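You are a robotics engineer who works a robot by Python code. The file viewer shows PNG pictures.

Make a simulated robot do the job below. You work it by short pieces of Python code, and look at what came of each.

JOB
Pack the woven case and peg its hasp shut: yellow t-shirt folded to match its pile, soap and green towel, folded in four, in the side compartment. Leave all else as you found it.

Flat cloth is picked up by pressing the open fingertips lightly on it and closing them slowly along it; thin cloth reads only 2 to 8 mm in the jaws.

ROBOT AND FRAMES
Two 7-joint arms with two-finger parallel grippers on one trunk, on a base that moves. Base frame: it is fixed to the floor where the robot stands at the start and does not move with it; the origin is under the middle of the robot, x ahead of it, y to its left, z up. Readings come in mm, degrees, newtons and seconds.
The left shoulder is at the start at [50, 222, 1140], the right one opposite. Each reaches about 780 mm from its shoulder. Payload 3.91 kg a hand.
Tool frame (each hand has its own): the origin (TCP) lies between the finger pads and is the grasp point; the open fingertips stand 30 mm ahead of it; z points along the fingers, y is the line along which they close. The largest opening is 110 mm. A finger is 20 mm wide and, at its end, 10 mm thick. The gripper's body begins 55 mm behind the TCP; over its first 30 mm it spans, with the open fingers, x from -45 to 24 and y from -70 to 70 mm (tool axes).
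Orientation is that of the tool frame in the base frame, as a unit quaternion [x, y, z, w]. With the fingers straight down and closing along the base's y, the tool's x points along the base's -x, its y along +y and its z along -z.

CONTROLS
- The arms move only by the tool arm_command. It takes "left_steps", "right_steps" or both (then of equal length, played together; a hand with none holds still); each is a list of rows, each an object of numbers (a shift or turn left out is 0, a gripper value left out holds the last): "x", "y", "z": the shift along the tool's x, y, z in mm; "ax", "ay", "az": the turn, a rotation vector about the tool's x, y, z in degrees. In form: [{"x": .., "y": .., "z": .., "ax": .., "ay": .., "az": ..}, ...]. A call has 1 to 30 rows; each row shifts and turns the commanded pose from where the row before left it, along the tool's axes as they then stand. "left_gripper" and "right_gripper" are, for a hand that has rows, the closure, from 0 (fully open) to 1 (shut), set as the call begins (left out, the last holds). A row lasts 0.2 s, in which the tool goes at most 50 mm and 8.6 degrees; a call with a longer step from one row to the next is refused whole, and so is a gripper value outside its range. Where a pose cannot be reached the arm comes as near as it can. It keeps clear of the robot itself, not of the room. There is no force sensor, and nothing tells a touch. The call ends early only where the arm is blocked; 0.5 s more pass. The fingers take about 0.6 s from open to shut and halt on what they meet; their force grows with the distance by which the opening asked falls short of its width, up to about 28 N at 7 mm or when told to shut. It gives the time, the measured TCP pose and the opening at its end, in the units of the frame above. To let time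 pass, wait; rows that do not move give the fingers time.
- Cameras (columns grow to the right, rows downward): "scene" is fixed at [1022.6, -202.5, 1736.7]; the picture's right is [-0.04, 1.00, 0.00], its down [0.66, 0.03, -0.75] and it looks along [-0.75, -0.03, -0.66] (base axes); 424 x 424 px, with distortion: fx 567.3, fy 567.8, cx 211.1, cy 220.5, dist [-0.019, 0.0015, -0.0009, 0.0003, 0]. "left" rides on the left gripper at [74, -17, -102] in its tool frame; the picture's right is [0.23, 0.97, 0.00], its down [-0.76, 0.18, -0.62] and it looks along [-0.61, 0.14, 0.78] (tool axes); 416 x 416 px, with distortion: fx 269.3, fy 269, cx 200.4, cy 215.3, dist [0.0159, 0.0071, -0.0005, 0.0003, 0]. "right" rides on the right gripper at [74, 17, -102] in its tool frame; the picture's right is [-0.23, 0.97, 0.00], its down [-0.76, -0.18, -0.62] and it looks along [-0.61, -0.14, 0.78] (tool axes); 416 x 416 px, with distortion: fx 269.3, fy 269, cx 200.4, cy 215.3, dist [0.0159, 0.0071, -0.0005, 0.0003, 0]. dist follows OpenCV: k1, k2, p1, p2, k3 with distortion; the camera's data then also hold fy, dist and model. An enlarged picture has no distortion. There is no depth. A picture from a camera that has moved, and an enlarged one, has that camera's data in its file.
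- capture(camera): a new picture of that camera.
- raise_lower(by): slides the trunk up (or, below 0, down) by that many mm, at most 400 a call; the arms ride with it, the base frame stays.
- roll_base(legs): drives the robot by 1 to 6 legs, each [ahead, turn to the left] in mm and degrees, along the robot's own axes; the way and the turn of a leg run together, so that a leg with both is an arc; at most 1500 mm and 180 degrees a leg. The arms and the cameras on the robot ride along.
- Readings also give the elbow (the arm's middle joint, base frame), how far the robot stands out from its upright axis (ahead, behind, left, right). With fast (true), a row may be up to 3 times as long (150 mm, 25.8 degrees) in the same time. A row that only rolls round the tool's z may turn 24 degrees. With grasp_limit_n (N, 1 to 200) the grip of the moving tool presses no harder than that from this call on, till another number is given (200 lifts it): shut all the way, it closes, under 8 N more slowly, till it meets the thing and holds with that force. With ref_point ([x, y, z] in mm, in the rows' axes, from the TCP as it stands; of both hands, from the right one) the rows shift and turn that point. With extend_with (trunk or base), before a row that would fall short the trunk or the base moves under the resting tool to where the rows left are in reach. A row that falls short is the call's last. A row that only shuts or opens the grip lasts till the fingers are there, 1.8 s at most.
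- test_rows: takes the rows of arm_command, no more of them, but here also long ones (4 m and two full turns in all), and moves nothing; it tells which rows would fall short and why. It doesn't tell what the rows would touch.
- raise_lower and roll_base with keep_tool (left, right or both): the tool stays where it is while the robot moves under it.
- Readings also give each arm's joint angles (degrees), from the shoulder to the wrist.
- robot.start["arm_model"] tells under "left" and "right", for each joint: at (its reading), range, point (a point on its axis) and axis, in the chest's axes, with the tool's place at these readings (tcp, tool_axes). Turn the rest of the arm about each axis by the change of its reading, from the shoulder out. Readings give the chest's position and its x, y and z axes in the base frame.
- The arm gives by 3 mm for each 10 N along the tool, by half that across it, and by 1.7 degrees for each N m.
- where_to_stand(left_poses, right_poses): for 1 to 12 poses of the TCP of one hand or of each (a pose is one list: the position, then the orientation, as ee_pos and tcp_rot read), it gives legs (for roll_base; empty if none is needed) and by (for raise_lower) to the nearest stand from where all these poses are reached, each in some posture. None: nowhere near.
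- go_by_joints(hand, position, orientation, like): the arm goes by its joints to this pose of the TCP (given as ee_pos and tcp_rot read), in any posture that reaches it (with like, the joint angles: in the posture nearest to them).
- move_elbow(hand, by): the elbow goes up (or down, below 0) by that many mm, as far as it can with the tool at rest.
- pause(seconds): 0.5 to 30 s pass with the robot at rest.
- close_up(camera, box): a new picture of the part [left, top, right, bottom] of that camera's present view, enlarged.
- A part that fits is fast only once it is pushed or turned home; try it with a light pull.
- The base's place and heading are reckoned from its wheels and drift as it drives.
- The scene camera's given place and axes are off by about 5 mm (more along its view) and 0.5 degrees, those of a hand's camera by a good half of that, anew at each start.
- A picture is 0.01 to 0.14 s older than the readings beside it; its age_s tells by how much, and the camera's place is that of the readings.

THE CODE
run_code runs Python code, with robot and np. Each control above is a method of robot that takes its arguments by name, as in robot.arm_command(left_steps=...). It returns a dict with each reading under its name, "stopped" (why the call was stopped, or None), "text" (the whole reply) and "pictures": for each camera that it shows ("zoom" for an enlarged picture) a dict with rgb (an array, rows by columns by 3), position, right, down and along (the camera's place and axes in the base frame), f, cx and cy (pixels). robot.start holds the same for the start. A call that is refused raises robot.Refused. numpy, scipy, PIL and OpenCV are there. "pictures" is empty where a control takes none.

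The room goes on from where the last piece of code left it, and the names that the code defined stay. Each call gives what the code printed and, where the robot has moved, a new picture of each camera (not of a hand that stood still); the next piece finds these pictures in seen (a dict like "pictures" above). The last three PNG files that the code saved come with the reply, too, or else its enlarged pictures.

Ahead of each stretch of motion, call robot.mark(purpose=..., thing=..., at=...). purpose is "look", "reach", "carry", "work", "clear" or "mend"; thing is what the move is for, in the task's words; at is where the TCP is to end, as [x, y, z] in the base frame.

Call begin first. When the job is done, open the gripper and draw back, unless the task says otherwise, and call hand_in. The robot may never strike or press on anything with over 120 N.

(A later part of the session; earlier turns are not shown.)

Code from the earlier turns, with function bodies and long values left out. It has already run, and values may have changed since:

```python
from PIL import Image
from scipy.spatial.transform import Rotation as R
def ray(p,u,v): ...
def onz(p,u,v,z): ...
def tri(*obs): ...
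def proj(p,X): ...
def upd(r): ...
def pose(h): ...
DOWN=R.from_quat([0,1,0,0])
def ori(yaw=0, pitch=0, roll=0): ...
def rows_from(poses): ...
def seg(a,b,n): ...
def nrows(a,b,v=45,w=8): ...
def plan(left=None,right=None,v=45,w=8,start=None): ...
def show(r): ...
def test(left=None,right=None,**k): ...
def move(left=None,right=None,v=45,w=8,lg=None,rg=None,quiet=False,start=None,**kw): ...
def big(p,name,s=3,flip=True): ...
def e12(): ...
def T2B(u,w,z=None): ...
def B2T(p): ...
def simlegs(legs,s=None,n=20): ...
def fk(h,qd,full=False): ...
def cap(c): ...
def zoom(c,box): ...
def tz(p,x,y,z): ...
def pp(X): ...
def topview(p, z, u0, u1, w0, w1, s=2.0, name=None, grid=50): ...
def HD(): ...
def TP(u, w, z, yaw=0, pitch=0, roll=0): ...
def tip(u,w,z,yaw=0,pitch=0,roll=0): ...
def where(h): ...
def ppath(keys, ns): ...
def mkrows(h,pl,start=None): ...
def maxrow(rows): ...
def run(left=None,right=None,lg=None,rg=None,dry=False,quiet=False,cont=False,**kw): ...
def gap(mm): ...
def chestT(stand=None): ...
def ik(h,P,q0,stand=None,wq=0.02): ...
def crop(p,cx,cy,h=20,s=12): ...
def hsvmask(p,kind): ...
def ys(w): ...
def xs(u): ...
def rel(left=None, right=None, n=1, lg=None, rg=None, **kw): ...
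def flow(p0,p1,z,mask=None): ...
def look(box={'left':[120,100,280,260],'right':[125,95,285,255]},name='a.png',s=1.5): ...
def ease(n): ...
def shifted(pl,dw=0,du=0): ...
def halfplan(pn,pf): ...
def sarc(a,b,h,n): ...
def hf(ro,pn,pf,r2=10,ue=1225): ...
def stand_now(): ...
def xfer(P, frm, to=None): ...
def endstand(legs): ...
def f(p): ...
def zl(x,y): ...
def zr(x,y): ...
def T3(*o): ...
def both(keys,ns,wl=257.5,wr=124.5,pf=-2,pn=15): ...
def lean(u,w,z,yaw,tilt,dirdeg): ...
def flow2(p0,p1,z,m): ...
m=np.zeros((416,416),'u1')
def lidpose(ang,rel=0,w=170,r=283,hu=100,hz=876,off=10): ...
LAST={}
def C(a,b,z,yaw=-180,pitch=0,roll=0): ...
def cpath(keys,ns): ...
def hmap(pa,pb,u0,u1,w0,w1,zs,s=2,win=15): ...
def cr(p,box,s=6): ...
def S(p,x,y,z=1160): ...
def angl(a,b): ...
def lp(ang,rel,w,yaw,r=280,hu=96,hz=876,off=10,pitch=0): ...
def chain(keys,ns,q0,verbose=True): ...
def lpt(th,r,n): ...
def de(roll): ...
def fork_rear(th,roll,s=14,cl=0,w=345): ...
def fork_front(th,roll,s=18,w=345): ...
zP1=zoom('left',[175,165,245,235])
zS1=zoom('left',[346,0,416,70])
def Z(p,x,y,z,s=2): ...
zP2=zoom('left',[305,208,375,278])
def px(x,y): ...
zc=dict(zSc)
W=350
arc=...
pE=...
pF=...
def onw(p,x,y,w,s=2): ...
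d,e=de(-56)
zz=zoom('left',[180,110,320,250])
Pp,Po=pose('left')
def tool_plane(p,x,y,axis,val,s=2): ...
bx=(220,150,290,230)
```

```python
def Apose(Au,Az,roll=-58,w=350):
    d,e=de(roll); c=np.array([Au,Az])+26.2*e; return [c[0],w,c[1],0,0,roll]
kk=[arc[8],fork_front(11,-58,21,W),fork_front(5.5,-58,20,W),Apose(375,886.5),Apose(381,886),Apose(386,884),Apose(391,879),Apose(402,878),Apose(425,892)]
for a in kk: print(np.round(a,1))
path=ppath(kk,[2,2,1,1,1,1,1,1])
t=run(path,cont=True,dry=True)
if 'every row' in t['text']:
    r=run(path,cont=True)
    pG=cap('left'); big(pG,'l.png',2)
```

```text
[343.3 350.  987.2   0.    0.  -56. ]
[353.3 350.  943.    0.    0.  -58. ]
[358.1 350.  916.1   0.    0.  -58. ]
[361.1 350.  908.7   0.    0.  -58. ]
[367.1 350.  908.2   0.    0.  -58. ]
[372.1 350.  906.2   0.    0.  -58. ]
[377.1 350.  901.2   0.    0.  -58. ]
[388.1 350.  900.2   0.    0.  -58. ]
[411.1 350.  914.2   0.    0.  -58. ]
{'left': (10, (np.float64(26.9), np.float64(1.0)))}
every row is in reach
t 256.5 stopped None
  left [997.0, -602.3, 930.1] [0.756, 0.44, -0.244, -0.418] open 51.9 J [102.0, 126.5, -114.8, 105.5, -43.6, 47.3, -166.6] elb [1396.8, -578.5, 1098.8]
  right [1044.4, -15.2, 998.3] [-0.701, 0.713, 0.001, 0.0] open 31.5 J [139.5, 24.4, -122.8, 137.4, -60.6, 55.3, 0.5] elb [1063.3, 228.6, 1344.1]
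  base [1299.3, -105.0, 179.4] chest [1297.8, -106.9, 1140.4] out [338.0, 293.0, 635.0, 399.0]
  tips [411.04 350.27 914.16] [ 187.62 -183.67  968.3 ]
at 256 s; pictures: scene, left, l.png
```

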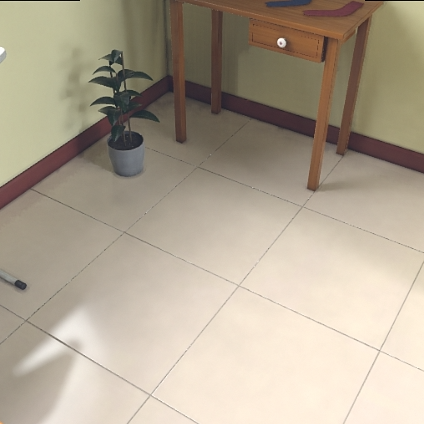

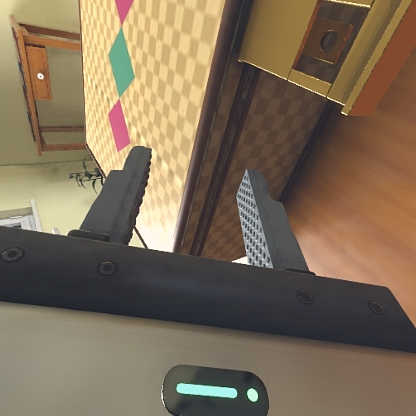

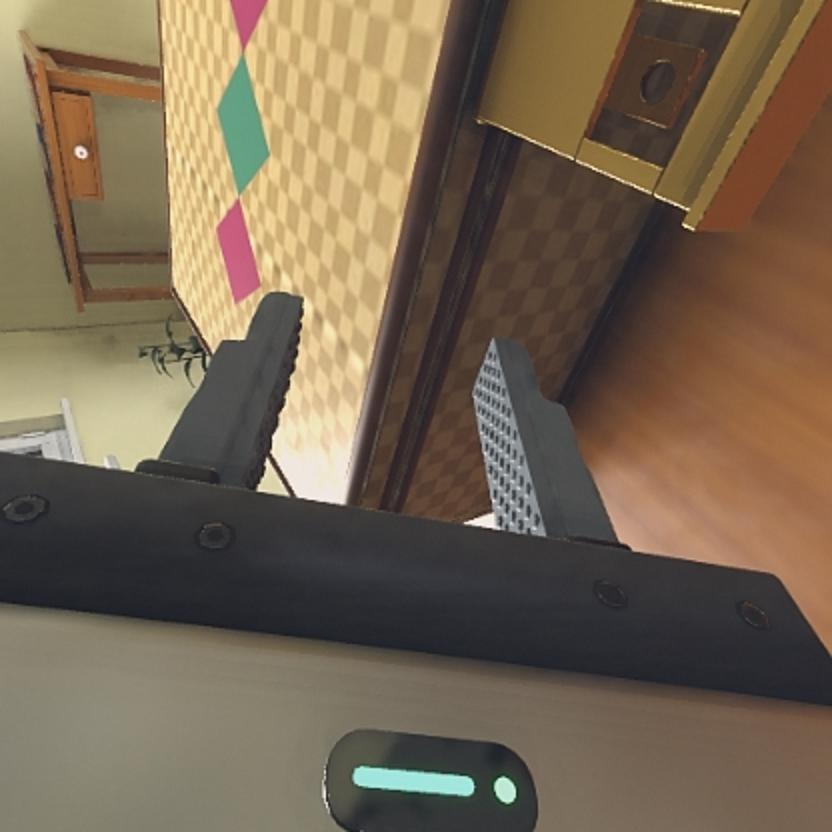

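```python
zS2=zoom('left',[230,0,400,130]); big(zS2,'a.png',2)
print('hole',T3((zS1,*px(507,190)),(pG,*px(657,80))))
print('corner near',T3((zS1,*px(688,86)),(pG,*px(703,47))))
print('corner far',T3((zS1,*px(543,351)),(pG,*px(668,128))))
print('cam',B2T(pG['position']))
for nm,pt in [('knuckle',(481,121)),('win0',(576,159)),('win1',(655,194)),('end',(688,210)),('win near',(638,3))]: print(nm,Z(pG,*pt,888.5))
def onu_line(p,x,y,w): return onw(p,x,y,w)
for nm,pt in [('kn',(578,557)),('w0',(600,405)),('w1',(611,307)),('end',(620,228)),('lip',(682,181))]: print(nm,onw(zc,*pt,297.5))
```

```text
hole (array([404.7, 278.3, 844.1]), array([0.7, 0.7]))
corner near (array([413.2, 269.6, 843.9]), array([0.7, 0.7]))
corner far (array([413.7, 287.2, 842.8]), array([0.4, 0.4]))
cam [515.42 276.05 998.  ]
knuckle [390.2 296.  888.5]
win0 [425.2 294.7 888.5]
win1 [447.6 294.5 888.5]
end [455.8 294.6 888.5]
win near [425.1 266.9 888.5]
kn [  23.8  297.5 1158. ]
w0 [  10.9  297.5 1190.3]
w1 [   3.5  297.5 1211.3]
end [  -2.3  297.5 1227.7]
lip [ -18.8  297.5 1223.6]
at 256 s; pictures: a.png
```

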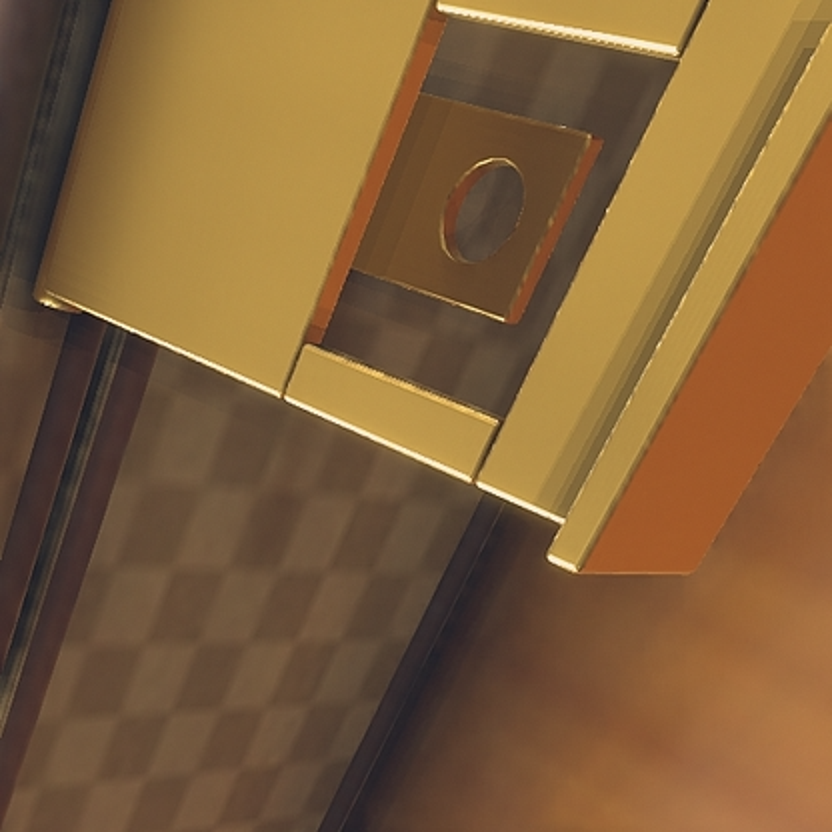

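```python
q=np.array([102.0, 126.5, -114.8, 105.5, -43.6, 47.3, -166.6])
N=np.array([391.5,887.]); HW=278.8; TILT=-25
def hpush(phi,r=23,off=1.5,roll=TILT):
    a=np.radians(phi); U=N+r*np.array([np.cos(a),-np.sin(a)])+off*np.array([np.sin(a),np.cos(a)])
    d,e=de(roll); c=U-8.5*e; return [c[0],HW,c[1],90,0,roll]
pre=[423,HW,920,90,0,TILT]
k6=[[411.1,350,914.2,0,0,-58],[420,325,945,40,0,-42],pre]
k7=[pre,hpush(0),hpush(22),hpush(45),hpush(68),hpush(90)]
for a in k7: print(np.round(a,1))
print(chain(k6+k7[1:],[5,6,1,1,1,1,1],q))
t=run(ppath(k6+k7[1:],[5,6,1,1,1,1,1]),cont=True,dry=True)
# peg grasp options
def pegpose(u,w,z,dirdeg,tilt=25):
    # fingers lean by tilt toward dirdeg (0=+w, -90=-u); camera on the upper side
    o=R.from_euler('z',HD()+dirdeg+90,degrees=True)*R.from_euler('x',-tilt,degrees=True)*R.from_euler('z',90,degrees=True)*DOWN
    return (T2B(u,w,z)-o.apply([0,0,30]),o)
a=pegpose(423,HW,920,-90); b=tip(*pre); print(np.abs(a[0]-b[0]).max(),(a[1].inv()*b[1]).magnitude())
qq=chain(k6+k7[1:],[5,6,1,1,1,1,1],q,False)[1]
for dd in (-20,-40,-60,-90):
    P=pegpose(297.5,576,817,dd); print(dd,P[1].apply([0,0,1])[:2]@np.array(e12()).T,[np.round(x,1) for x in ik('left',P,qq)])
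```

```text
[423.  278.8 920.   90.    0.  -25. ]
[422.2 278.8 884.9  90.    0.  -25. ]
[421.1 278.8 876.2  90.    0.  -25. ]
[416.5 278.8 868.2  90.    0.  -25. ]
[409.2 278.8 862.6  90.    0.  -25. ]
[400.7 278.8 860.4  90.    0.  -25. ]
   [420 325 945  40   0 -42] err 0.0 J [  73  126  -89  117  -51   45 -108] elb [ 772  137 1186]
   [423 279 920  90   0 -25] err 0.0 J [ 42 127 -69 129 -62  37 -38] elb [ 730  155 1268]
   [422 279 885  90   0 -25] err 0.0 J [ 39 123 -73 128 -67  31 -36] elb [ 721  173 1257]
   [421 279 876  90   0 -25] err 0.0 J [ 38 122 -74 127 -68  29 -35] elb [ 718  179 1254]
   [417 279 868  90   0 -25] err 0.0 J [ 37 120 -74 127 -70  28 -33] elb [ 713  186 1250]
   [409 279 863  90   0 -25] err 0.0 J [ 35 118 -72 126 -73  27 -30] elb [ 708  193 1246]
   [401 279 860  90   0 -25] err 0.0 J [ 34 117 -71 126 -75  27 -27] elb [ 703  199 1242]
(np.float64(0.005662993128252079), array([ 34.25, 116.94, -70.66, 126.04, -75.4 ,  27.37, -27.04]))
{'left': (16, (np.float64(35.1), np.float64(8.8)))}
every row is in reach
0.0 0.0
-20 [-0.14  0.4 ] [array([  64.9,   63.2,  -74.7,   50. , -107.2,   55.4,   32.2]), np.float64(0.0), array([ 520.1,  281.7, 1081. ])]
-40 [-0.27  0.32] [array([ 63.8,  64.8, -73.6,  46.6, -93.6,  52.1,   1.9]), np.float64(0.0), array([ 528.6,  281.7, 1081.8])]
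-60 [-0.37  0.21] [array([ 64.4,  61.4, -71.1,  34.4, -80. ,  56.3, -33.1]), np.float64(0.1), array([ 511.8,  281. , 1077.5])]
-90 [-0.42 -0.  ] [array([ 70.1,  50.9, -69.1,   7.9, -72. ,  68.3, -79.8]), np.float64(17.8), array([ 455.1,  274.4, 1078.1])]
at 256 s; pictures: scene
```

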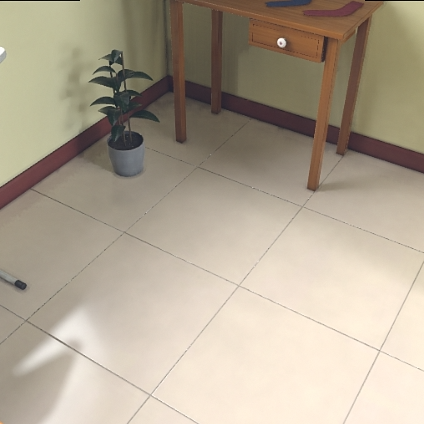

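```python
robot.mark(purpose='reach',thing='hasp',at=[float(x) for x in tip(*hpush(0))[0]])
path=ppath(k6,[6,7])
t=run(path,cont=True,dry=True)
if 'every row' in t['text']:
    r=run(path,cont=True,lg=gap(11))
    pH=cap('left'); big(pH,'l.png',2)
```

```text
{'left': (13, (np.float64(7.6), np.float64(7.5)))}
every row is in reach
t 259.5 stopped None
  left [1031.6, -539.9, 947.1] [0.249, 0.944, 0.056, -0.207] open 11.1 J [39.3, 128.3, -67.7, 128.3, -59.0, 35.7, -39.6] elb [1340.1, -576.5, 1273.8]
  right [1044.5, -15.2, 998.5] [-0.701, 0.713, 0.001, 0.0] open 31.5 J [139.7, 24.5, -122.6, 137.4, -60.4, 55.5, 0.4] elb [1066.0, 228.2, 1341.3]
  base [1299.3, -105.0, 179.4] chest [1297.5, -104.8, 1137.8] out [311.0, 293.0, 533.0, 400.0]
  tips [423.15 278.82 919.86] [ 187.71 -183.72  968.5 ]
at 259 s; pictures: scene, left, l.png
```

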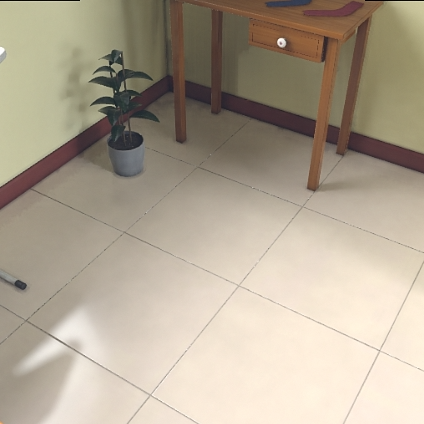

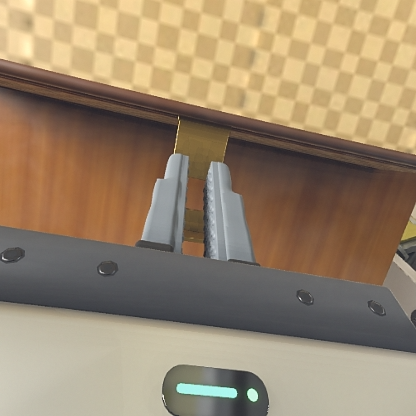

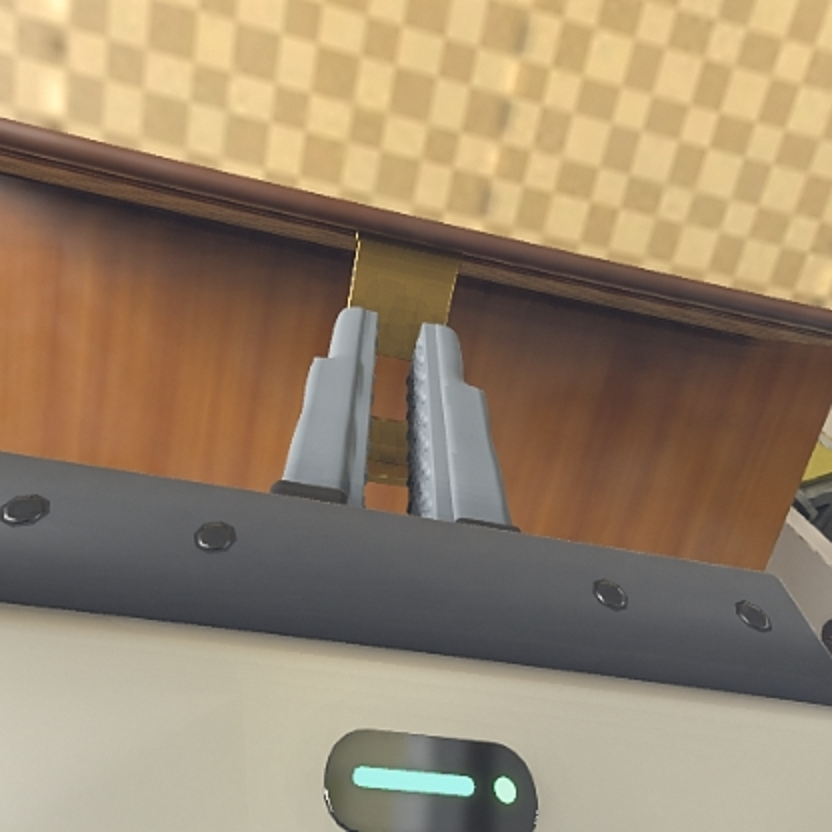

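```python
print(Z(pH,357,235,888),Z(pH,460,260,888),Z(pH,350,305,890),Z(pH,449,322,890))
print('knuckle',T3((pG,*px(481,121)),(pH,*px(357,236))))
print('win0',Z(pH,393,358,893),'win1',Z(pH,390,419,895.5))
topview(pH,888,360,480,230,330,6,'tv.png',10);
```

```text
[393.6 295.4 888. ] [393.8 261.2 888. ] [415.2 293.6 890. ] [413.8 260.6 890. ]
knuckle (array([394.2, 295.3, 892. ]), array([0., 0.]))
win0 [428.8 276.7 893. ] win1 [448.6 273.8 895.5]
at 259 s; pictures: tv.png
```

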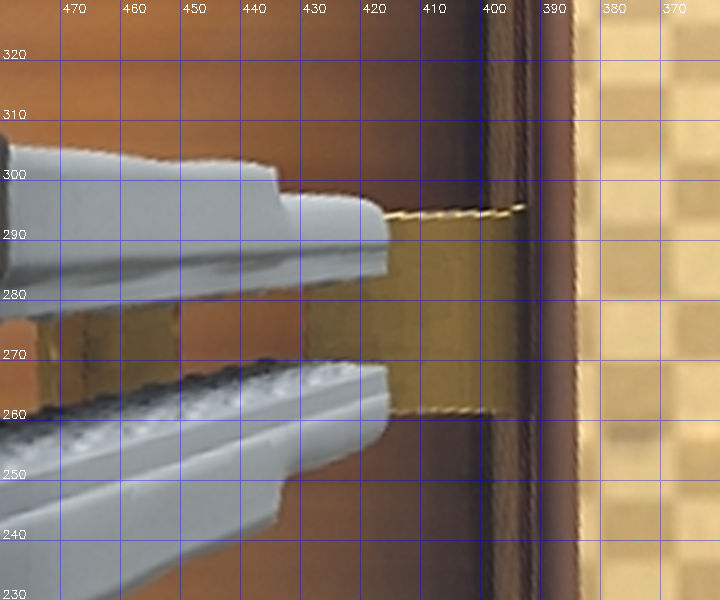

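```python
N=np.array([394.5,889.]); HW=278.3
k7=[pre,hpush(-8,22,4),hpush(15,22,3),hpush(35,22,1),hpush(55,22,1),hpush(74,22,1),hpush(90,22,0.5)]
path=ppath(k7,[2,1,1,1,1,2])
t=run(path,cont=True,dry=True)
if 'every row' in t['text']:
    robot.mark(purpose='work',thing='hasp: press it down over the staple',at=[float(x) for x in tip(*k7[-1])[0]])
    r=run(path,cont=True)
    pI=cap('left'); big(pI,'l.png',2); big(zoom('left',[150,100,260,210]),'a.png',2)
```

```text
{'left': (8, (np.float64(13.8), np.float64(0.0)))}
every row is in reach
t 261.4 stopped None
  left [1017.4, -529.6, 891.7] [0.249, 0.945, 0.056, -0.207] open 11.1 J [29.8, 119.4, -67.7, 126.5, -70.5, 25.7, -30.5] elb [1301.6, -595.3, 1253.7]
  right [1044.7, -15.4, 998.5] [-0.701, 0.713, 0.001, 0.0] open 31.5 J [139.7, 24.5, -122.7, 137.4, -60.4, 55.5, 0.4] elb [1066.0, 228.2, 1341.3]
  base [1299.3, -105.1, 179.4] chest [1297.7, -104.9, 1137.8] out [324.0, 293.0, 551.0, 399.0]
  tips [405.72 276.88 864.46] [ 187.98 -183.65  968.5 ]
at 261 s; pictures: scene, left, l.png, a.png
```

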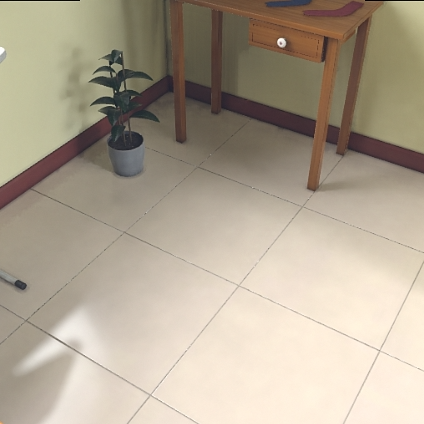

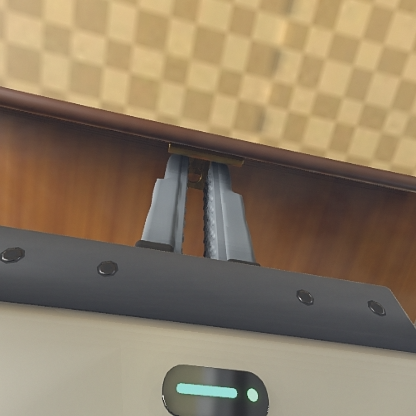

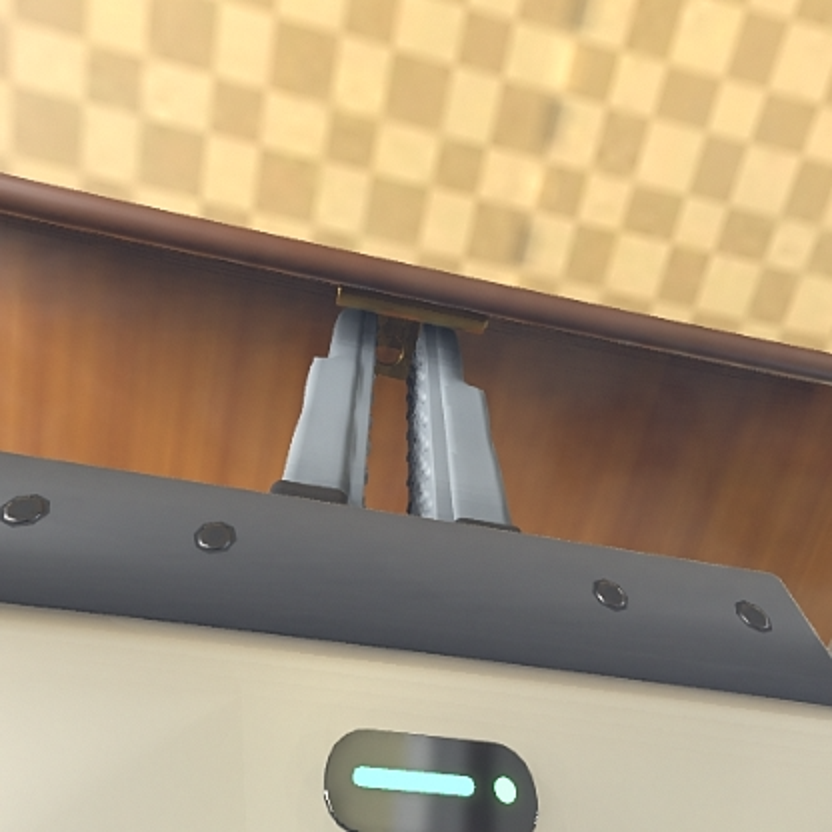

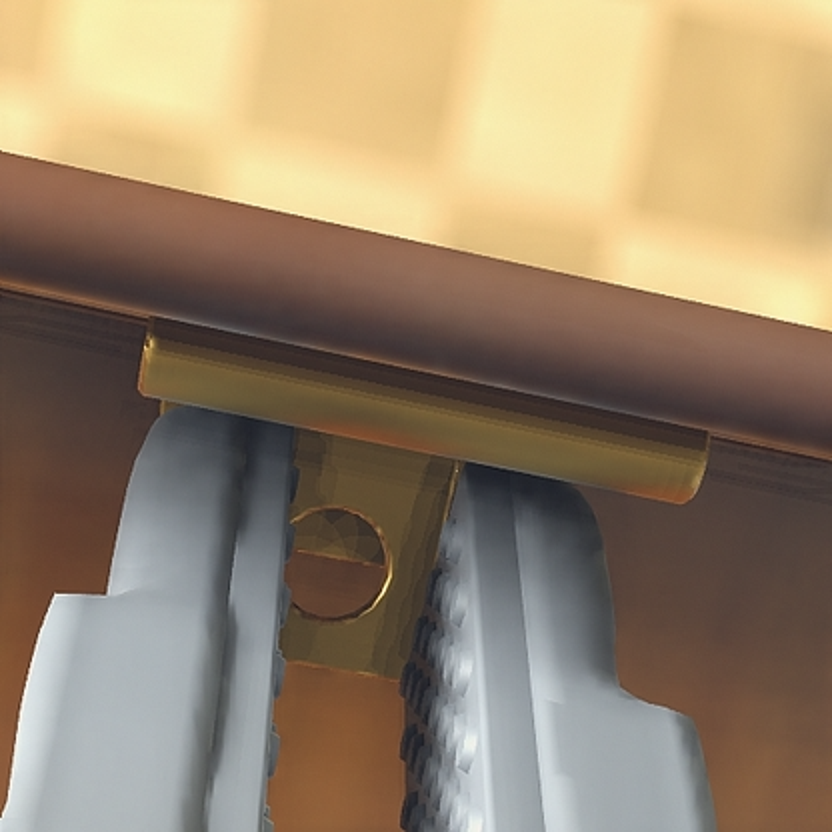

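```python
zI=zoom('left',[150,100,260,210])
print('cam',B2T(zI['position']),'hole',Z(zI,335,563,844),'dia',np.linalg.norm(Z(zI,345,507,844)-Z(zI,325,620,844)))
print(T3((zI,*px(335,563)),(pG,*px(657,80))),T3((zI,*px(335,563)),(zS1,*px(507,190))))
print('knuckle outer',Z(zI,140,392,889),Z(zI,690,503,889))
q=np.array([29.8, 119.4, -67.7, 126.5, -70.5, 25.7, -30.5])
def body_min_w(P):
    pts=[P[0]+P[1].apply([x,y,z]) for x in(-45,24) for y in(-70,70) for z in(-55,-85)]
    T=np.array([B2T(p) for p in pts]); i=T[:,1].argmin(); return T[T[:,1].argsort()[:3]].round(0).tolist()
for tl in (12,15,20):
  for dd in (10,0,-10):
    P=pegpose(297.5,576,817,dd,tl); s=ik('left',P,[64.9,63.2,-74.7,50.,-107.2,55.4,32.2]); print(tl,dd,np.round(s[0]),round(s[1],1),body_min_w(P))
```

```text
cam [ 392.99  294.77 1013.7 ] hole [407.8 279.  844. ] dia 9.40478601564122
(array([407.4, 278.4, 847.7]), array([0.9, 0.9])) (array([409.4, 277.5, 825.8]), array([0.2, 0.2]))
knuckle outer [396.3 296.5 889. ] [396.  262.4 889. ]
12 10 [  76.   41.  -74.    8. -105.   69.   39.] 7.6 [[355.0, 497.0, 920.0], [356.0, 503.0, 891.0], [217.0, 521.0, 920.0]]
12 0 [  75.   42.  -75.    8. -102.   68.   28.] 5.1 [[228.0, 508.0, 920.0], [368.0, 508.0, 920.0], [227.0, 514.0, 891.0]]
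12 -10 [ 75.  43. -77.   8. -98.  68.  16.] 3.6 [[240.0, 497.0, 920.0], [239.0, 503.0, 891.0], [378.0, 521.0, 920.0]]
15 10 [  75.   41.  -74.    8. -107.   68.   40.] 1.5 [[354.0, 492.0, 916.0], [355.0, 499.0, 887.0], [216.0, 516.0, 916.0]]
15 0 [  73.   47.  -74.   18. -106.   68.   34.] 0.0 [[368.0, 503.0, 916.0], [228.0, 503.0, 916.0], [228.0, 511.0, 887.0]]
15 -10 [  72.   50.  -73.   23. -104.   67.   25.] 0.0 [[241.0, 492.0, 916.0], [240.0, 499.0, 887.0], [379.0, 516.0, 916.0]]
20 10 [  72.   51.  -77.   31. -111.   67.   55.] 0.0 [[352.0, 483.0, 910.0], [354.0, 494.0, 881.0], [214.0, 508.0, 910.0]]
20 0 [  70.   54.  -76.   36. -110.   65.   46.] 0.0 [[368.0, 494.0, 910.0], [228.0, 494.0, 910.0], [368.0, 505.0, 881.0]]
20 -10 [  69.   57.  -75.   39. -107.   63.   36.] 0.0 [[243.0, 483.0, 910.0], [241.0, 494.0, 881.0], [381.0, 508.0, 910.0]]
at 261 s; pictures: 441_zoom.png
```

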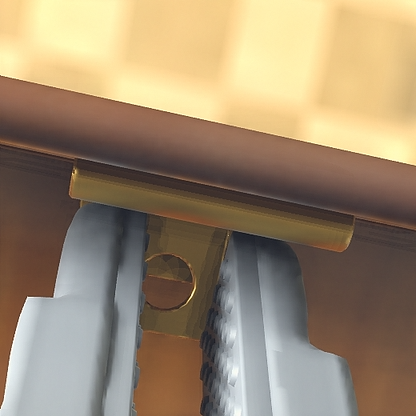

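```python
PT=18
k8=[k7[-1],[414,HW,872,90,0,-25],[428,285,900,90,0,-25],[428,295,930,95,0,-24]]
robot.mark(purpose='clear',thing='hasp',at=[float(x) for x in tip(*k8[-1])[0]])
r=run(ppath(k8,[1,1,1]),cont=True)
pJ=cap('left'); big(pJ,'l.png',2); zJ=zoom('left',[170,80,280,190]); big(zJ,'a.png',2)
```

```text
t 262.6 stopped None
  left [1029.6, -556.0, 957.2] [0.205, 0.957, 0.062, -0.197] open 11.1 J [38.4, 128.8, -65.5, 124.9, -55.3, 39.0, -37.6] elb [1342.6, -571.5, 1275.8]
  right [1044.5, -15.3, 998.4] [-0.701, 0.713, 0.001, 0.0] open 31.5 J [139.7, 24.5, -122.6, 137.4, -60.4, 55.5, 0.4] elb [1066.0, 228.2, 1341.3]
  base [1299.3, -105.1, 179.4] chest [1297.4, -104.8, 1137.8] out [314.0, 293.0, 539.0, 400.0]
  tips [429.81 293.89 929.76] [ 187.76 -183.63  968.4 ]
at 263 s; pictures: scene, left, l.png, a.png
```

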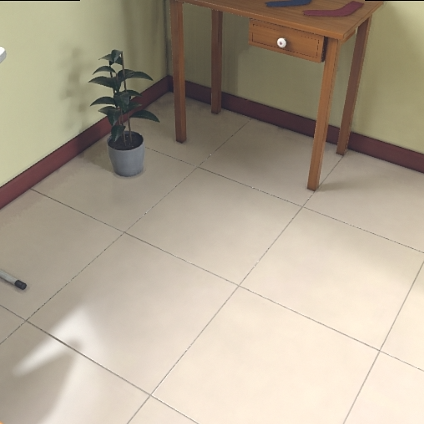

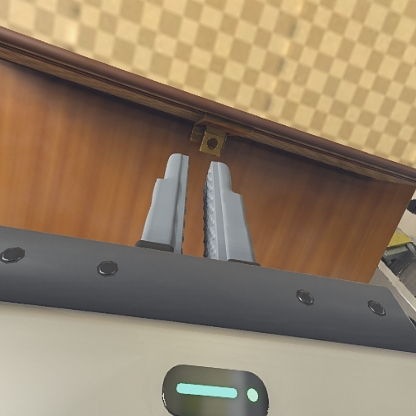

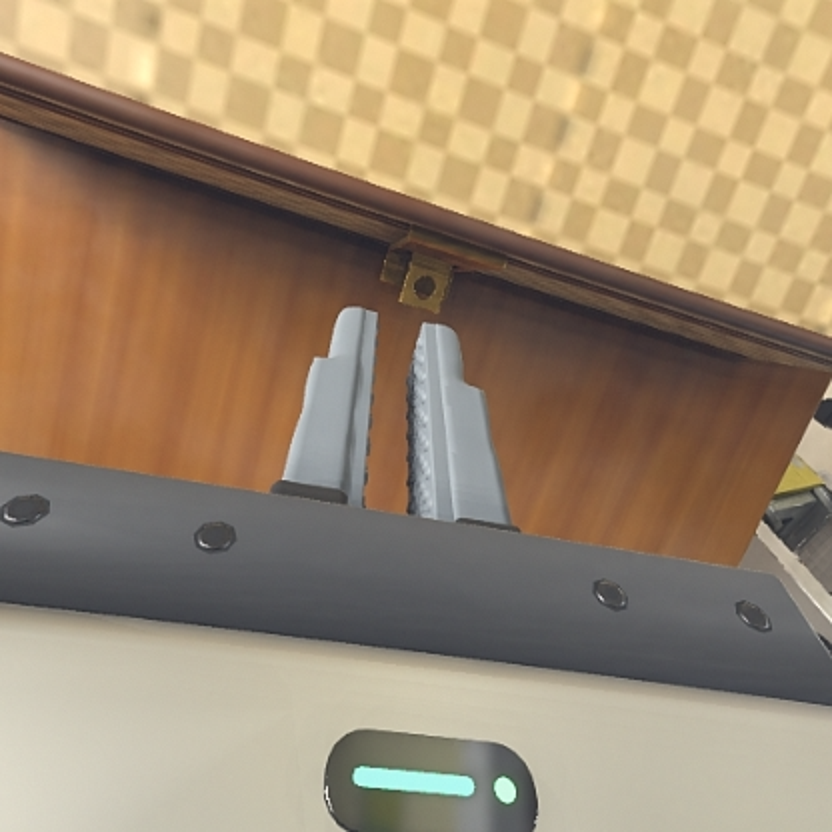

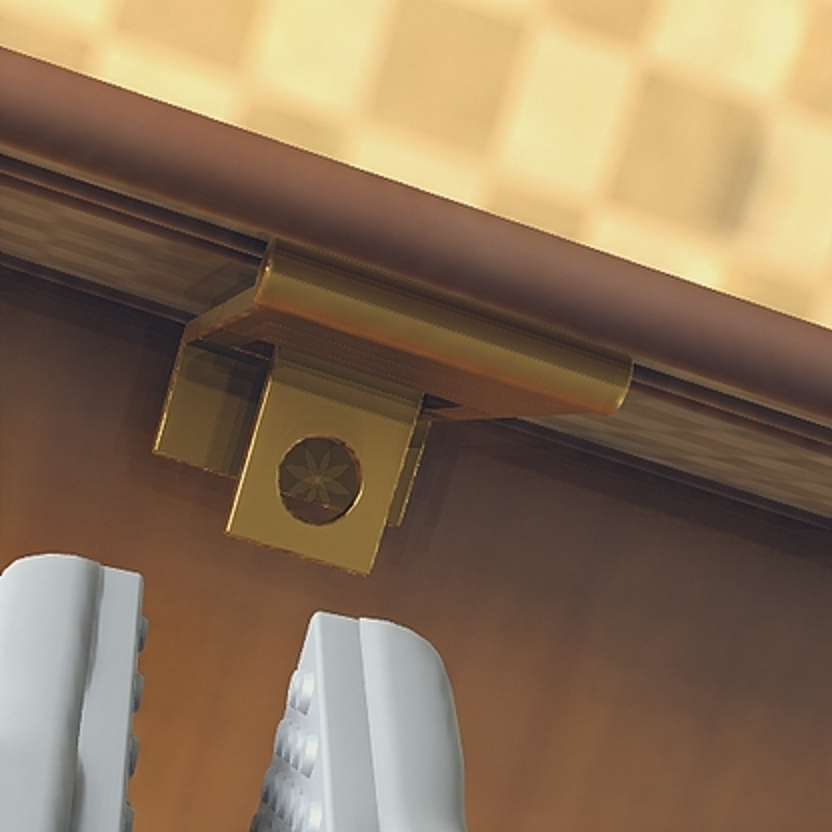

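```python
print('hole',T3((zI,*px(335,563)),(zJ,*px(320,480))),T3((pG,*px(657,80)),(zJ,*px(320,480))),Z(zJ,320,480,844))
def ppeg(keys,ns): return [pegpose(*p) for p in ppath(keys,ns)]
P_now=LAST['left']
k9=[[428,295,930,-87,24],[385,410,945,-50,22],[325,520,930,-15,19],[300,562,900,-3,PT],[297.5,574,866,0,PT]]
path=ppeg(k9,[5,5,2,2])
t=run(path+[pegpose(297.5,575,817,0,PT)],cont=True,dry=True)
print(maxrow(mkrows('left',path,LAST['left'])))
if 'every row' in t['text']:
    robot.mark(purpose='reach',thing='peg',at=[float(x) for x in pegpose(297.5,575,817,0,PT)[0]])
    r=run(path,cont=True,lg=gap(36))
    pK=cap('left'); big(pK,'l.png',2); zK=zoom('left',[140,90,270,220]); big(zK,'a.png',2)
```

```text
hole (array([408.5, 277.9, 844.3]), array([1.2, 1.2])) (array([409.3, 277.7, 850.4]), array([0.2, 0.2])) [409.1 276.8 844. ]
{'left': (15, (np.float64(49.0), np.float64(7.4)))}
every row is in reach
(np.float64(29.2), np.float64(7.4))
t 266.4 stopped None
  left [770.2, -720.8, 895.8] [-0.498, 0.853, -0.08, -0.132] open 36.2 J [64.4, 51.4, -40.6, 37.3, -133.8, 80.4, 39.9] elb [1061.7, -549.1, 1070.8]
  right [1044.5, -15.2, 998.4] [-0.701, 0.713, 0.001, 0.0] open 31.5 J [139.6, 24.4, -122.8, 137.4, -60.6, 55.3, 0.5] elb [1064.4, 226.8, 1343.8]
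  base [1299.3, -105.0, 179.4] chest [1298.9, -105.1, 1138.4] out [573.0, 293.0, 684.0, 399.0]
  tips [297.96 574.45 867.23] [ 187.71 -183.72  968.4 ]
at 266 s; pictures: scene, left, l.png, a.png
```

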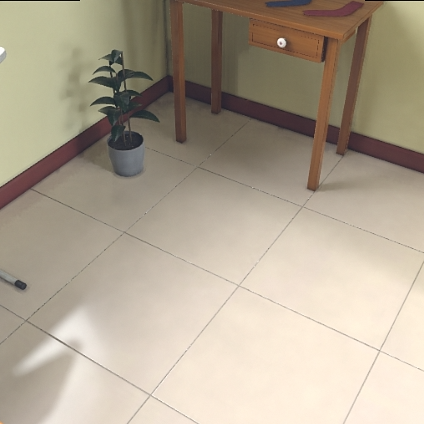

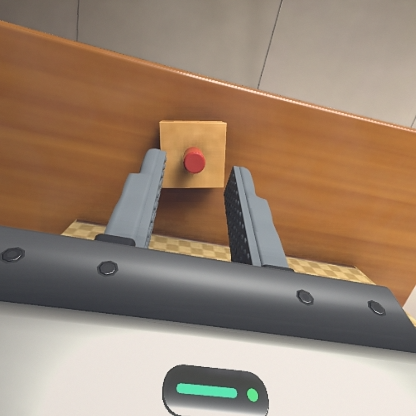

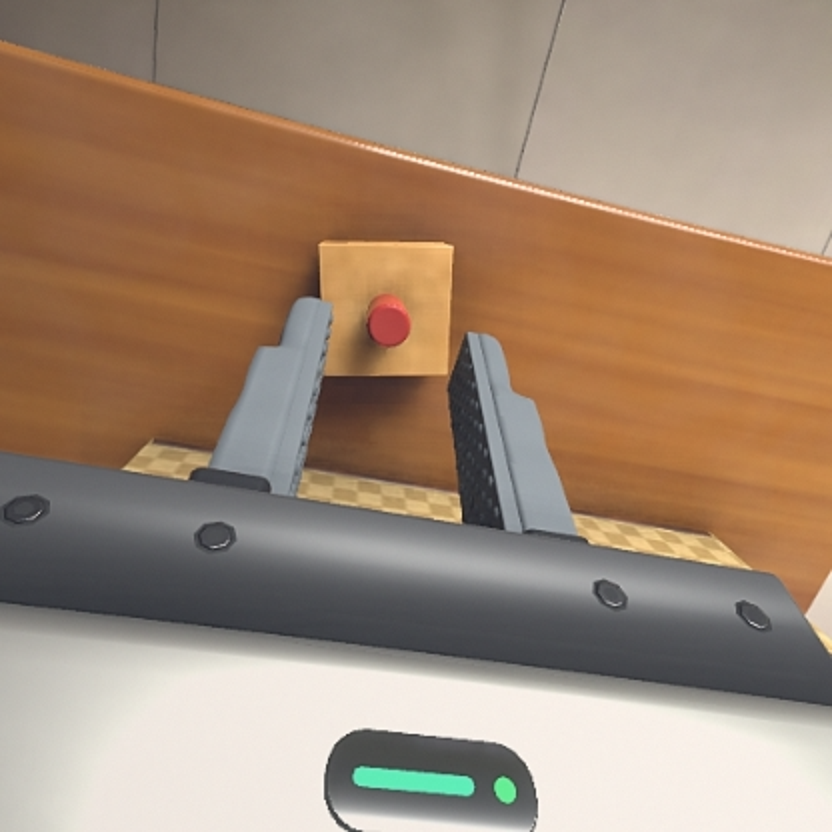

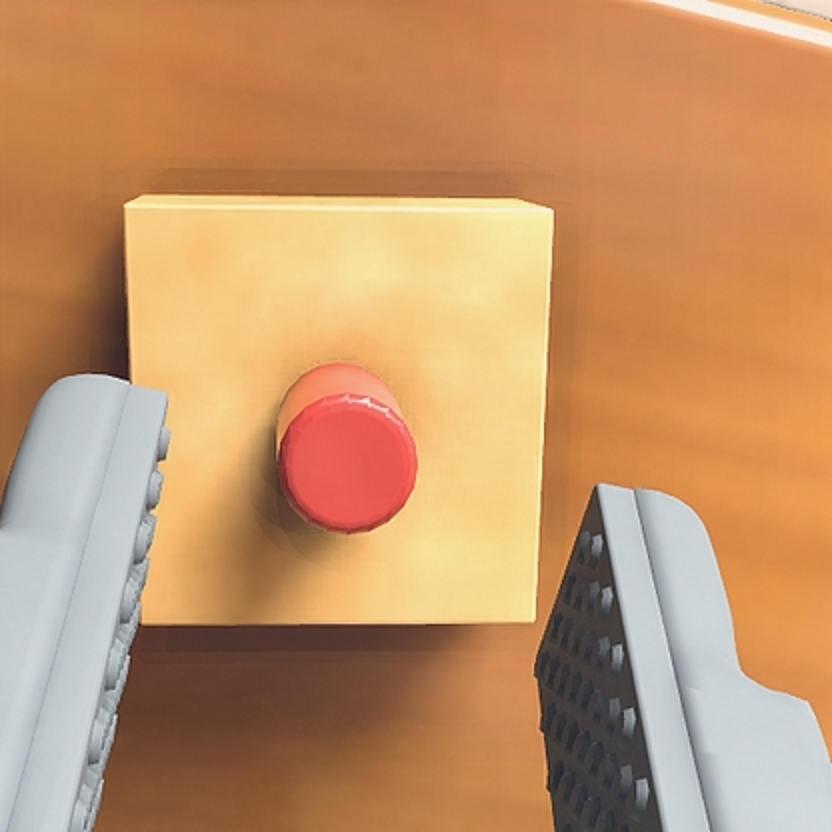

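```python
Pp,Po=pose('left')
cs=[tool_plane(zK,*pt,2,30) for pt in [(168,394),(599,485),(536,668)]]; print(cs)
print('peg top',Z(zK,347,464,834.7),'dia',np.linalg.norm(Z(zK,278,464,834.7)-Z(zK,417,464,834.7)))
print([Z(zK,*pt,808) for pt in [(125,208),(554,210),(536,622)]])
print(T3((zP1,*px(353,590)),(zP2,*px(422,570)),(zK,*px(347,464))))
print(T3((zP1,*px(550,651)),(zP2,*px(544,637)),(zK,*px(125,208))),T3((zP1,*px(233,597)),(zP2,*px(229,539)),(zK,*px(554,210))))
print('lid far corners',Z(pK,155,438,900),Z(pK,711,532,900))
print('cam',B2T(zK['position']))
```

```text
[array([  8.6, -21.8,  30. ]), array([ 8.7, 15.3, 30. ]), array([-10.6,  15.3,  30. ])]
peg top [301.3 574.2 834.7] dia 14.415616532080778
[array([329.9, 592.6, 808. ]), array([282.2, 603.1, 808. ]), array([271.9, 555.5, 808. ])]
(array([298.8, 575. , 835.7]), array([1.3, 1.6, 2.7]))
(array([327.6, 593.2, 809.8]), array([0.8, 1.5, 2.2])) (array([279.8, 604. , 808.8]), array([1. , 1.7, 2.7]))
lid far corners [352.2 549.5 900. ] [214.1 550.7 900. ]
cam [ 315.66  604.25 1015.2 ]
at 266 s; pictures: none, as the robot has not moved
```

```python
CAMFIX=np.array([1.0,3.25,0])
def fixcam(p,o=None):
    o=o or pose('left')[1]; p=dict(p); p['position']=np.array(p['position'])+o.apply(CAMFIX); return p
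print(Z(fixcam(zK),347,464,835))
k10=[k9[-1],[297.8,574,835,0,PT],[297.8,574,817,0,PT]]
r=run(ppeg(k10,[1,2]),cont=True)
zM=zoom('left',[140,90,270,220]); big(zM,'a.png',2)
```

```text
[298.1 575.1 835. ]
t 267.5 stopped None
  left [771.4, -719.2, 846.4] [-0.498, 0.853, -0.08, -0.132] open 36.2 J [60.8, 48.9, -41.1, 32.6, -133.0, 73.5, 39.4] elb [1056.4, -538.8, 1051.4]
  right [1044.6, -15.1, 998.4] [-0.701, 0.713, 0.001, 0.0] open 31.5 J [139.6, 24.5, -122.8, 137.4, -60.6, 55.3, 0.5] elb [1064.7, 227.2, 1346.0]
  base [1299.3, -105.0, 179.4] chest [1299.0, -105.1, 1138.4] out [572.0, 293.0, 683.0, 399.0]
  tips [298.22 572.47 817.83] [ 187.75 -183.86  968.4 ]
at 267 s; pictures: scene, left, a.png
```

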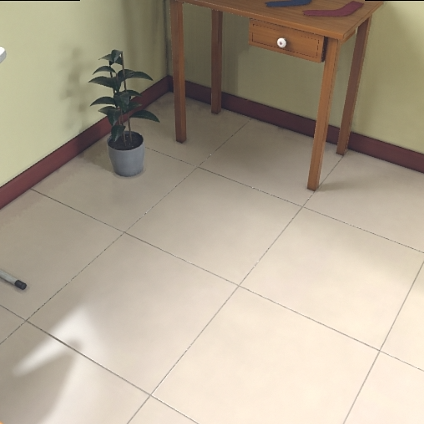

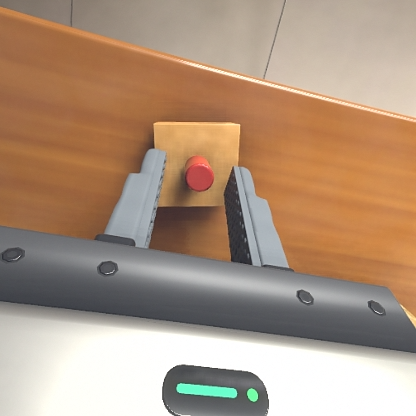

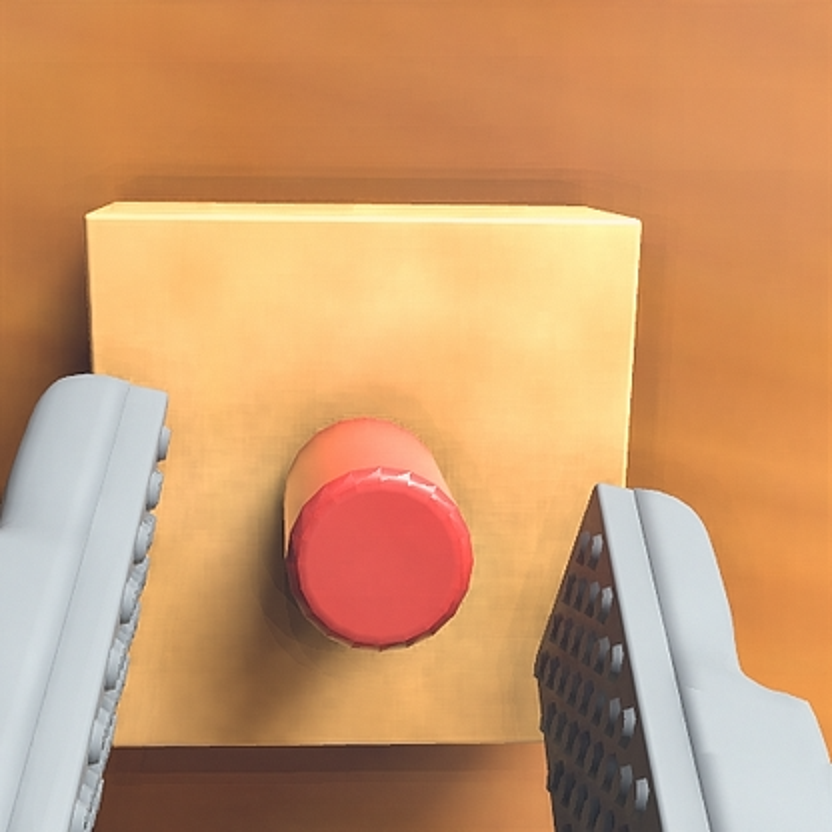

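```python
zMf=fixcam(zM); zKf=fixcam(zK)
for z in (825,830,835,840): print(z,Z(zMf,380,558,z),np.linalg.norm(Z(zM,287,558,z)-Z(zM,473,558,z)).round(2),Z(zKf,347,464,z),np.linalg.norm(Z(zK,278,464,z)-Z(zK,417,464,z)).round(2))
for z in (800,804,808,812): print(z,np.linalg.norm(Z(zM,86,217,z)-Z(zM,641,221,z)).round(2),np.linalg.norm(Z(zK,125,208,z)-Z(zK,554,210,z)).round(2))
print(where('left'))
```

```text
825 [296.1 573.5 825. ] 15.44 [297.3 573.5 825. ] 15.24
830 [296.7 574.6 830. ] 14.83 [297.7 574.3 830. ] 14.95
835 [297.2 575.7 835. ] 14.32 [298.1 575.1 835. ] 14.53
840 [297.8 576.8 840. ] 13.81 [298.5 576.  840. ] 14.12
800 50.55 50.69
804 49.33 49.67
808 48.09 48.84
812 46.88 47.92
[298.22 572.47 817.83]
at 267 s; pictures: none, as the robot has not moved
```

```python
r=run([pegpose(297.4,575,816,0,PT)],cont=True,lg=1.0,grasp_limit_n=22)
if 9<r['left_opening']<17:
    zN0=zoom('left',[140,90,270,220]); Pg=pose('left')
    robot.mark(purpose='carry',thing='peg to the staple',at=[float(x) for x in pegpose(410,278,853,-90,PT)[0]])
    r=run(ppeg([[297.4,575,816,0,PT],[297.4,575,828,0,PT],[297.4,574.5,870,0,PT]],[1,2]),cont=True)
    pN=cap('left'); zN=zoom('left',[140,90,270,220])
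    Image.fromarray(np.hstack([zN0['rgb'],zN['rgb']])).resize((1248,624),Image.BICUBIC).save('a.png')
```

```text
t 268.3 stopped None
  left [769.8, -720.8, 845.7] [-0.498, 0.853, -0.08, -0.132] open 13.7 J [61.3, 48.5, -41.2, 31.4, -133.2, 73.1, 39.0] elb [1052.7, -539.3, 1055.4]
  right [1044.5, -15.2, 998.4] [-0.701, 0.713, 0.001, 0.0] open 31.5 J [139.6, 24.4, -122.8, 137.4, -60.6, 55.3, 0.5] elb [1064.7, 227.2, 1346.0]
  base [1299.3, -105.0, 179.4] chest [1298.8, -105.2, 1138.4] out [573.0, 293.0, 683.0, 399.0]
  tips [297.62 574.65 817.13] [ 187.71 -183.72  968.4 ]
t 269.4 stopped None
  left [770.9, -722.6, 898.2] [-0.498, 0.853, -0.08, -0.132] open 13.4 J [65.1, 51.7, -41.6, 37.2, -133.1, 80.3, 39.7] elb [1057.8, -552.0, 1067.2]
  right [1044.5, -15.2, 998.3] [-0.701, 0.713, 0.001, 0.0] open 31.5 J [139.6, 24.4, -122.8, 137.4, -60.6, 55.3, 0.5] elb [1064.7, 227.2, 1346.0]
  base [1299.3, -105.0, 179.4] chest [1298.8, -105.2, 1138.4] out [573.0, 293.0, 685.0, 399.0]
  tips [299.46 575.67 869.63] [ 187.71 -183.72  968.3 ]
at 269 s; pictures: scene, left, a.png
```

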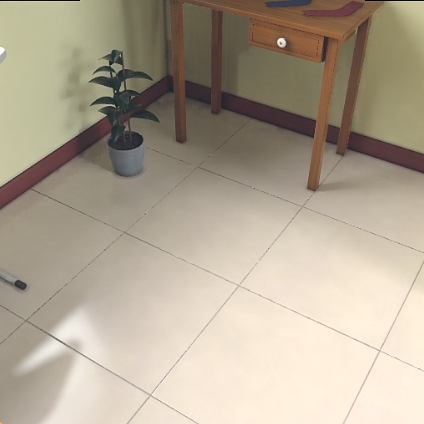

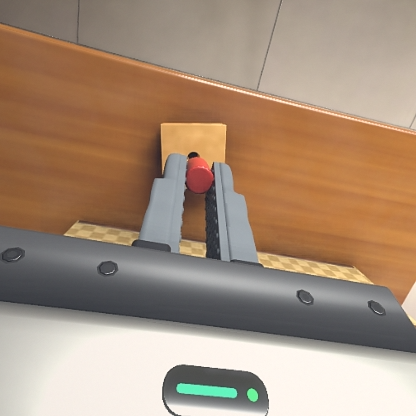

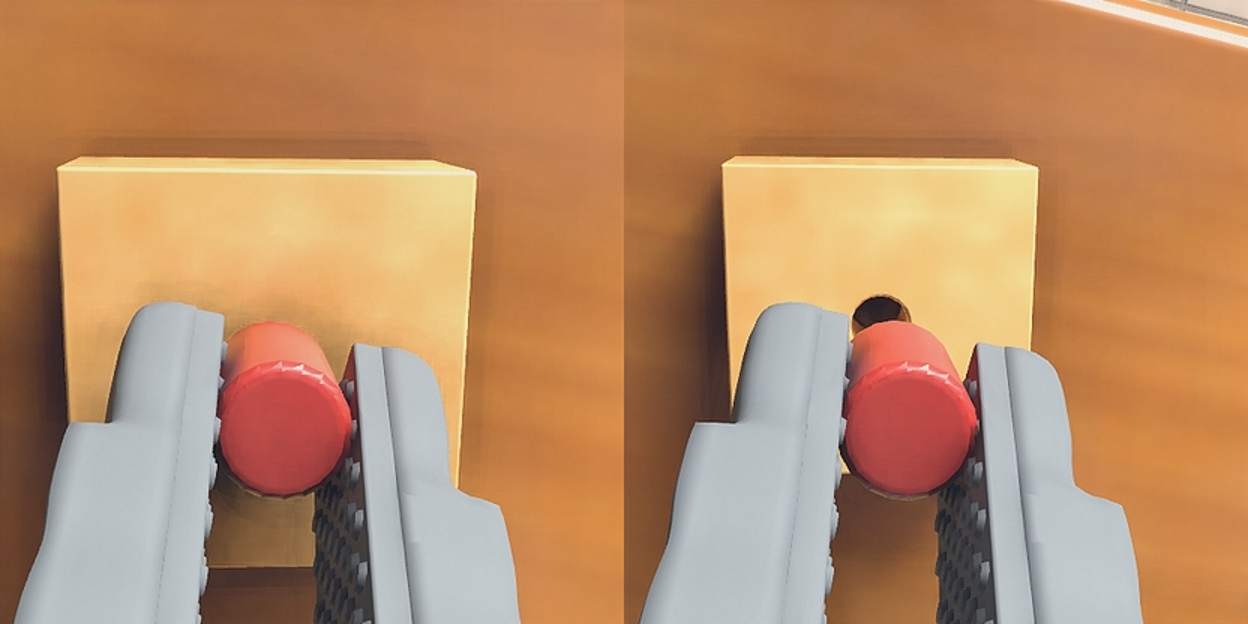

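```python
zNb=zoom('left',[170,135,220,185]); big(zNb,'b.png',1.5)
hb=Z(zN,881-624,323,808,1.5); print('block hole',hb,'dia',np.linalg.norm(Z(zN,852-624,323,808,1.5)-Z(zN,910-624,323,808,1.5)))
print('head top at grasp',Z(zN0,286,428,833,1.5),'tips at grasp',B2T(Pg[0]+Pg[1].apply([0,0,30])))
c1,c2=Z(zN,723-624,166,808,1.5),Z(zN,1039-624,170,808,1.5); m=(c1+c2)/2; dv=(c2-c1)[:2]; ctr=m[:2]+np.array([-dv[1],dv[0]])/2; print(c1,c2,ctr,m[:2]-np.array([-dv[1],dv[0]])/2)
k11=[[297.4,574.5,870,0,PT],[302,570,925,-4,PT],[325,525,955,-18,PT],[395,385,958,-62,PT],[422,300,935,-85,PT],[422,278,897,-90,PT]]
path=ppeg(k11,[2,2,6,3,2])
t=run(path+[pegpose(409,278,850,-90,PT)],cont=True,dry=True); print(maxrow(mkrows('left',path,LAST['left'])))
if 'every row' in t['text']:
    r=run(path,cont=True)
    pO=cap('left'); zO=zoom('left',[150,100,250,200]); big(zO,'a.png',2)
```

```text
Traceback (most recent call last):
  File "code130", line 1, in <module>
    zNb=zoom('left',[170,135,220,185]); big(zNb,'b.png',1.5)
                                        ~~~^^^^^^^^^^^^^^^^^
  File "code4", line 5, in big
    im=Image.fromarray(p['rgb']); im=im.resize((im.width*s,im.height*s),Image.BICUBIC)
                                     ~~~~~~~~~^^^^^^^^^^^^^^^^^^^^^^^^^^^^^^^^^^^^^^^^
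TypeError: 'float' object cannot be interpreted as an integer
at 269 s; pictures: 460_zoom.png
```

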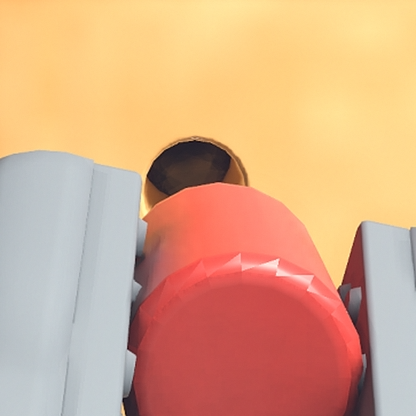

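```python
def Z1(p,x,y,z): return B2T(onz(p,x,y,z))
hb=Z1(zNb,196,187,808); print('block hole',hb.round(2),'dia',np.linalg.norm(Z1(zNb,145,187,808)-Z1(zNb,247,187,808)))
tg=B2T(Pg[0]+Pg[1].apply([0,0,30]))
print('head top at grasp',Z(zN0,286,428,833,1.5),'tips at grasp',tg)
c1,c2=Z(zN,723-624,166,808,1.5),Z(zN,1039-624,170,808,1.5); m=(c1+c2)/2; dv=(c2-c1)[:2]; print(c1,c2,m[:2]+np.array([-dv[1],dv[0]])/2)
k11=[[297.4,574.5,870,0,PT],[302,570,925,-4,PT],[325,525,955,-18,PT],[395,385,958,-62,PT],[422,300,935,-85,PT],[422,278,897,-90,PT]]
path=ppeg(k11,[2,2,6,3,2])
t=run(path+[pegpose(409,278,850,-90,PT)],cont=True,dry=True); print(maxrow(mkrows('left',path,LAST['left'])))
if 'every row' in t['text']:
    r=run(path,cont=True)
    pO=cap('left'); zO=zoom('left',[150,100,250,200]); big(zO,'a.png',2)
```

```text
block hole [299.67 574.98 808.  ] dia 9.448529659778005
head top at grasp [299.4 574.  833. ] tips at grasp [297.62 574.65 817.13]
[328.4 593.1 808. ] [280.8 603.2 808. ] [299.55 574.35]
{'left': (16, (np.float64(48.8), np.float64(7.7)))}
every row is in reach
(np.float64(29.8), np.float64(7.7))
t 272.8 stopped None
  left [1029.6, -535.2, 927.1] [0.249, 0.956, 0.041, -0.151] open 13.5 J [45.8, 120.8, -69.5, 128.3, -76.1, 45.6, -23.3] elb [1334.6, -591.2, 1240.0]
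  right [1044.5, -15.1, 998.4] [-0.701, 0.713, 0.001, 0.0] open 31.5 J [139.6, 24.5, -122.8, 137.4, -60.6, 55.3, 0.5] elb [1064.7, 227.2, 1346.0]
  base [1299.3, -105.0, 179.4] chest [1298.9, -105.1, 1138.4] out [326.0, 293.0, 548.0, 399.0]
  tips [422.39 275.76 898.57] [ 187.66 -183.81  968.4 ]
at 273 s; pictures: scene, left, a.png
```

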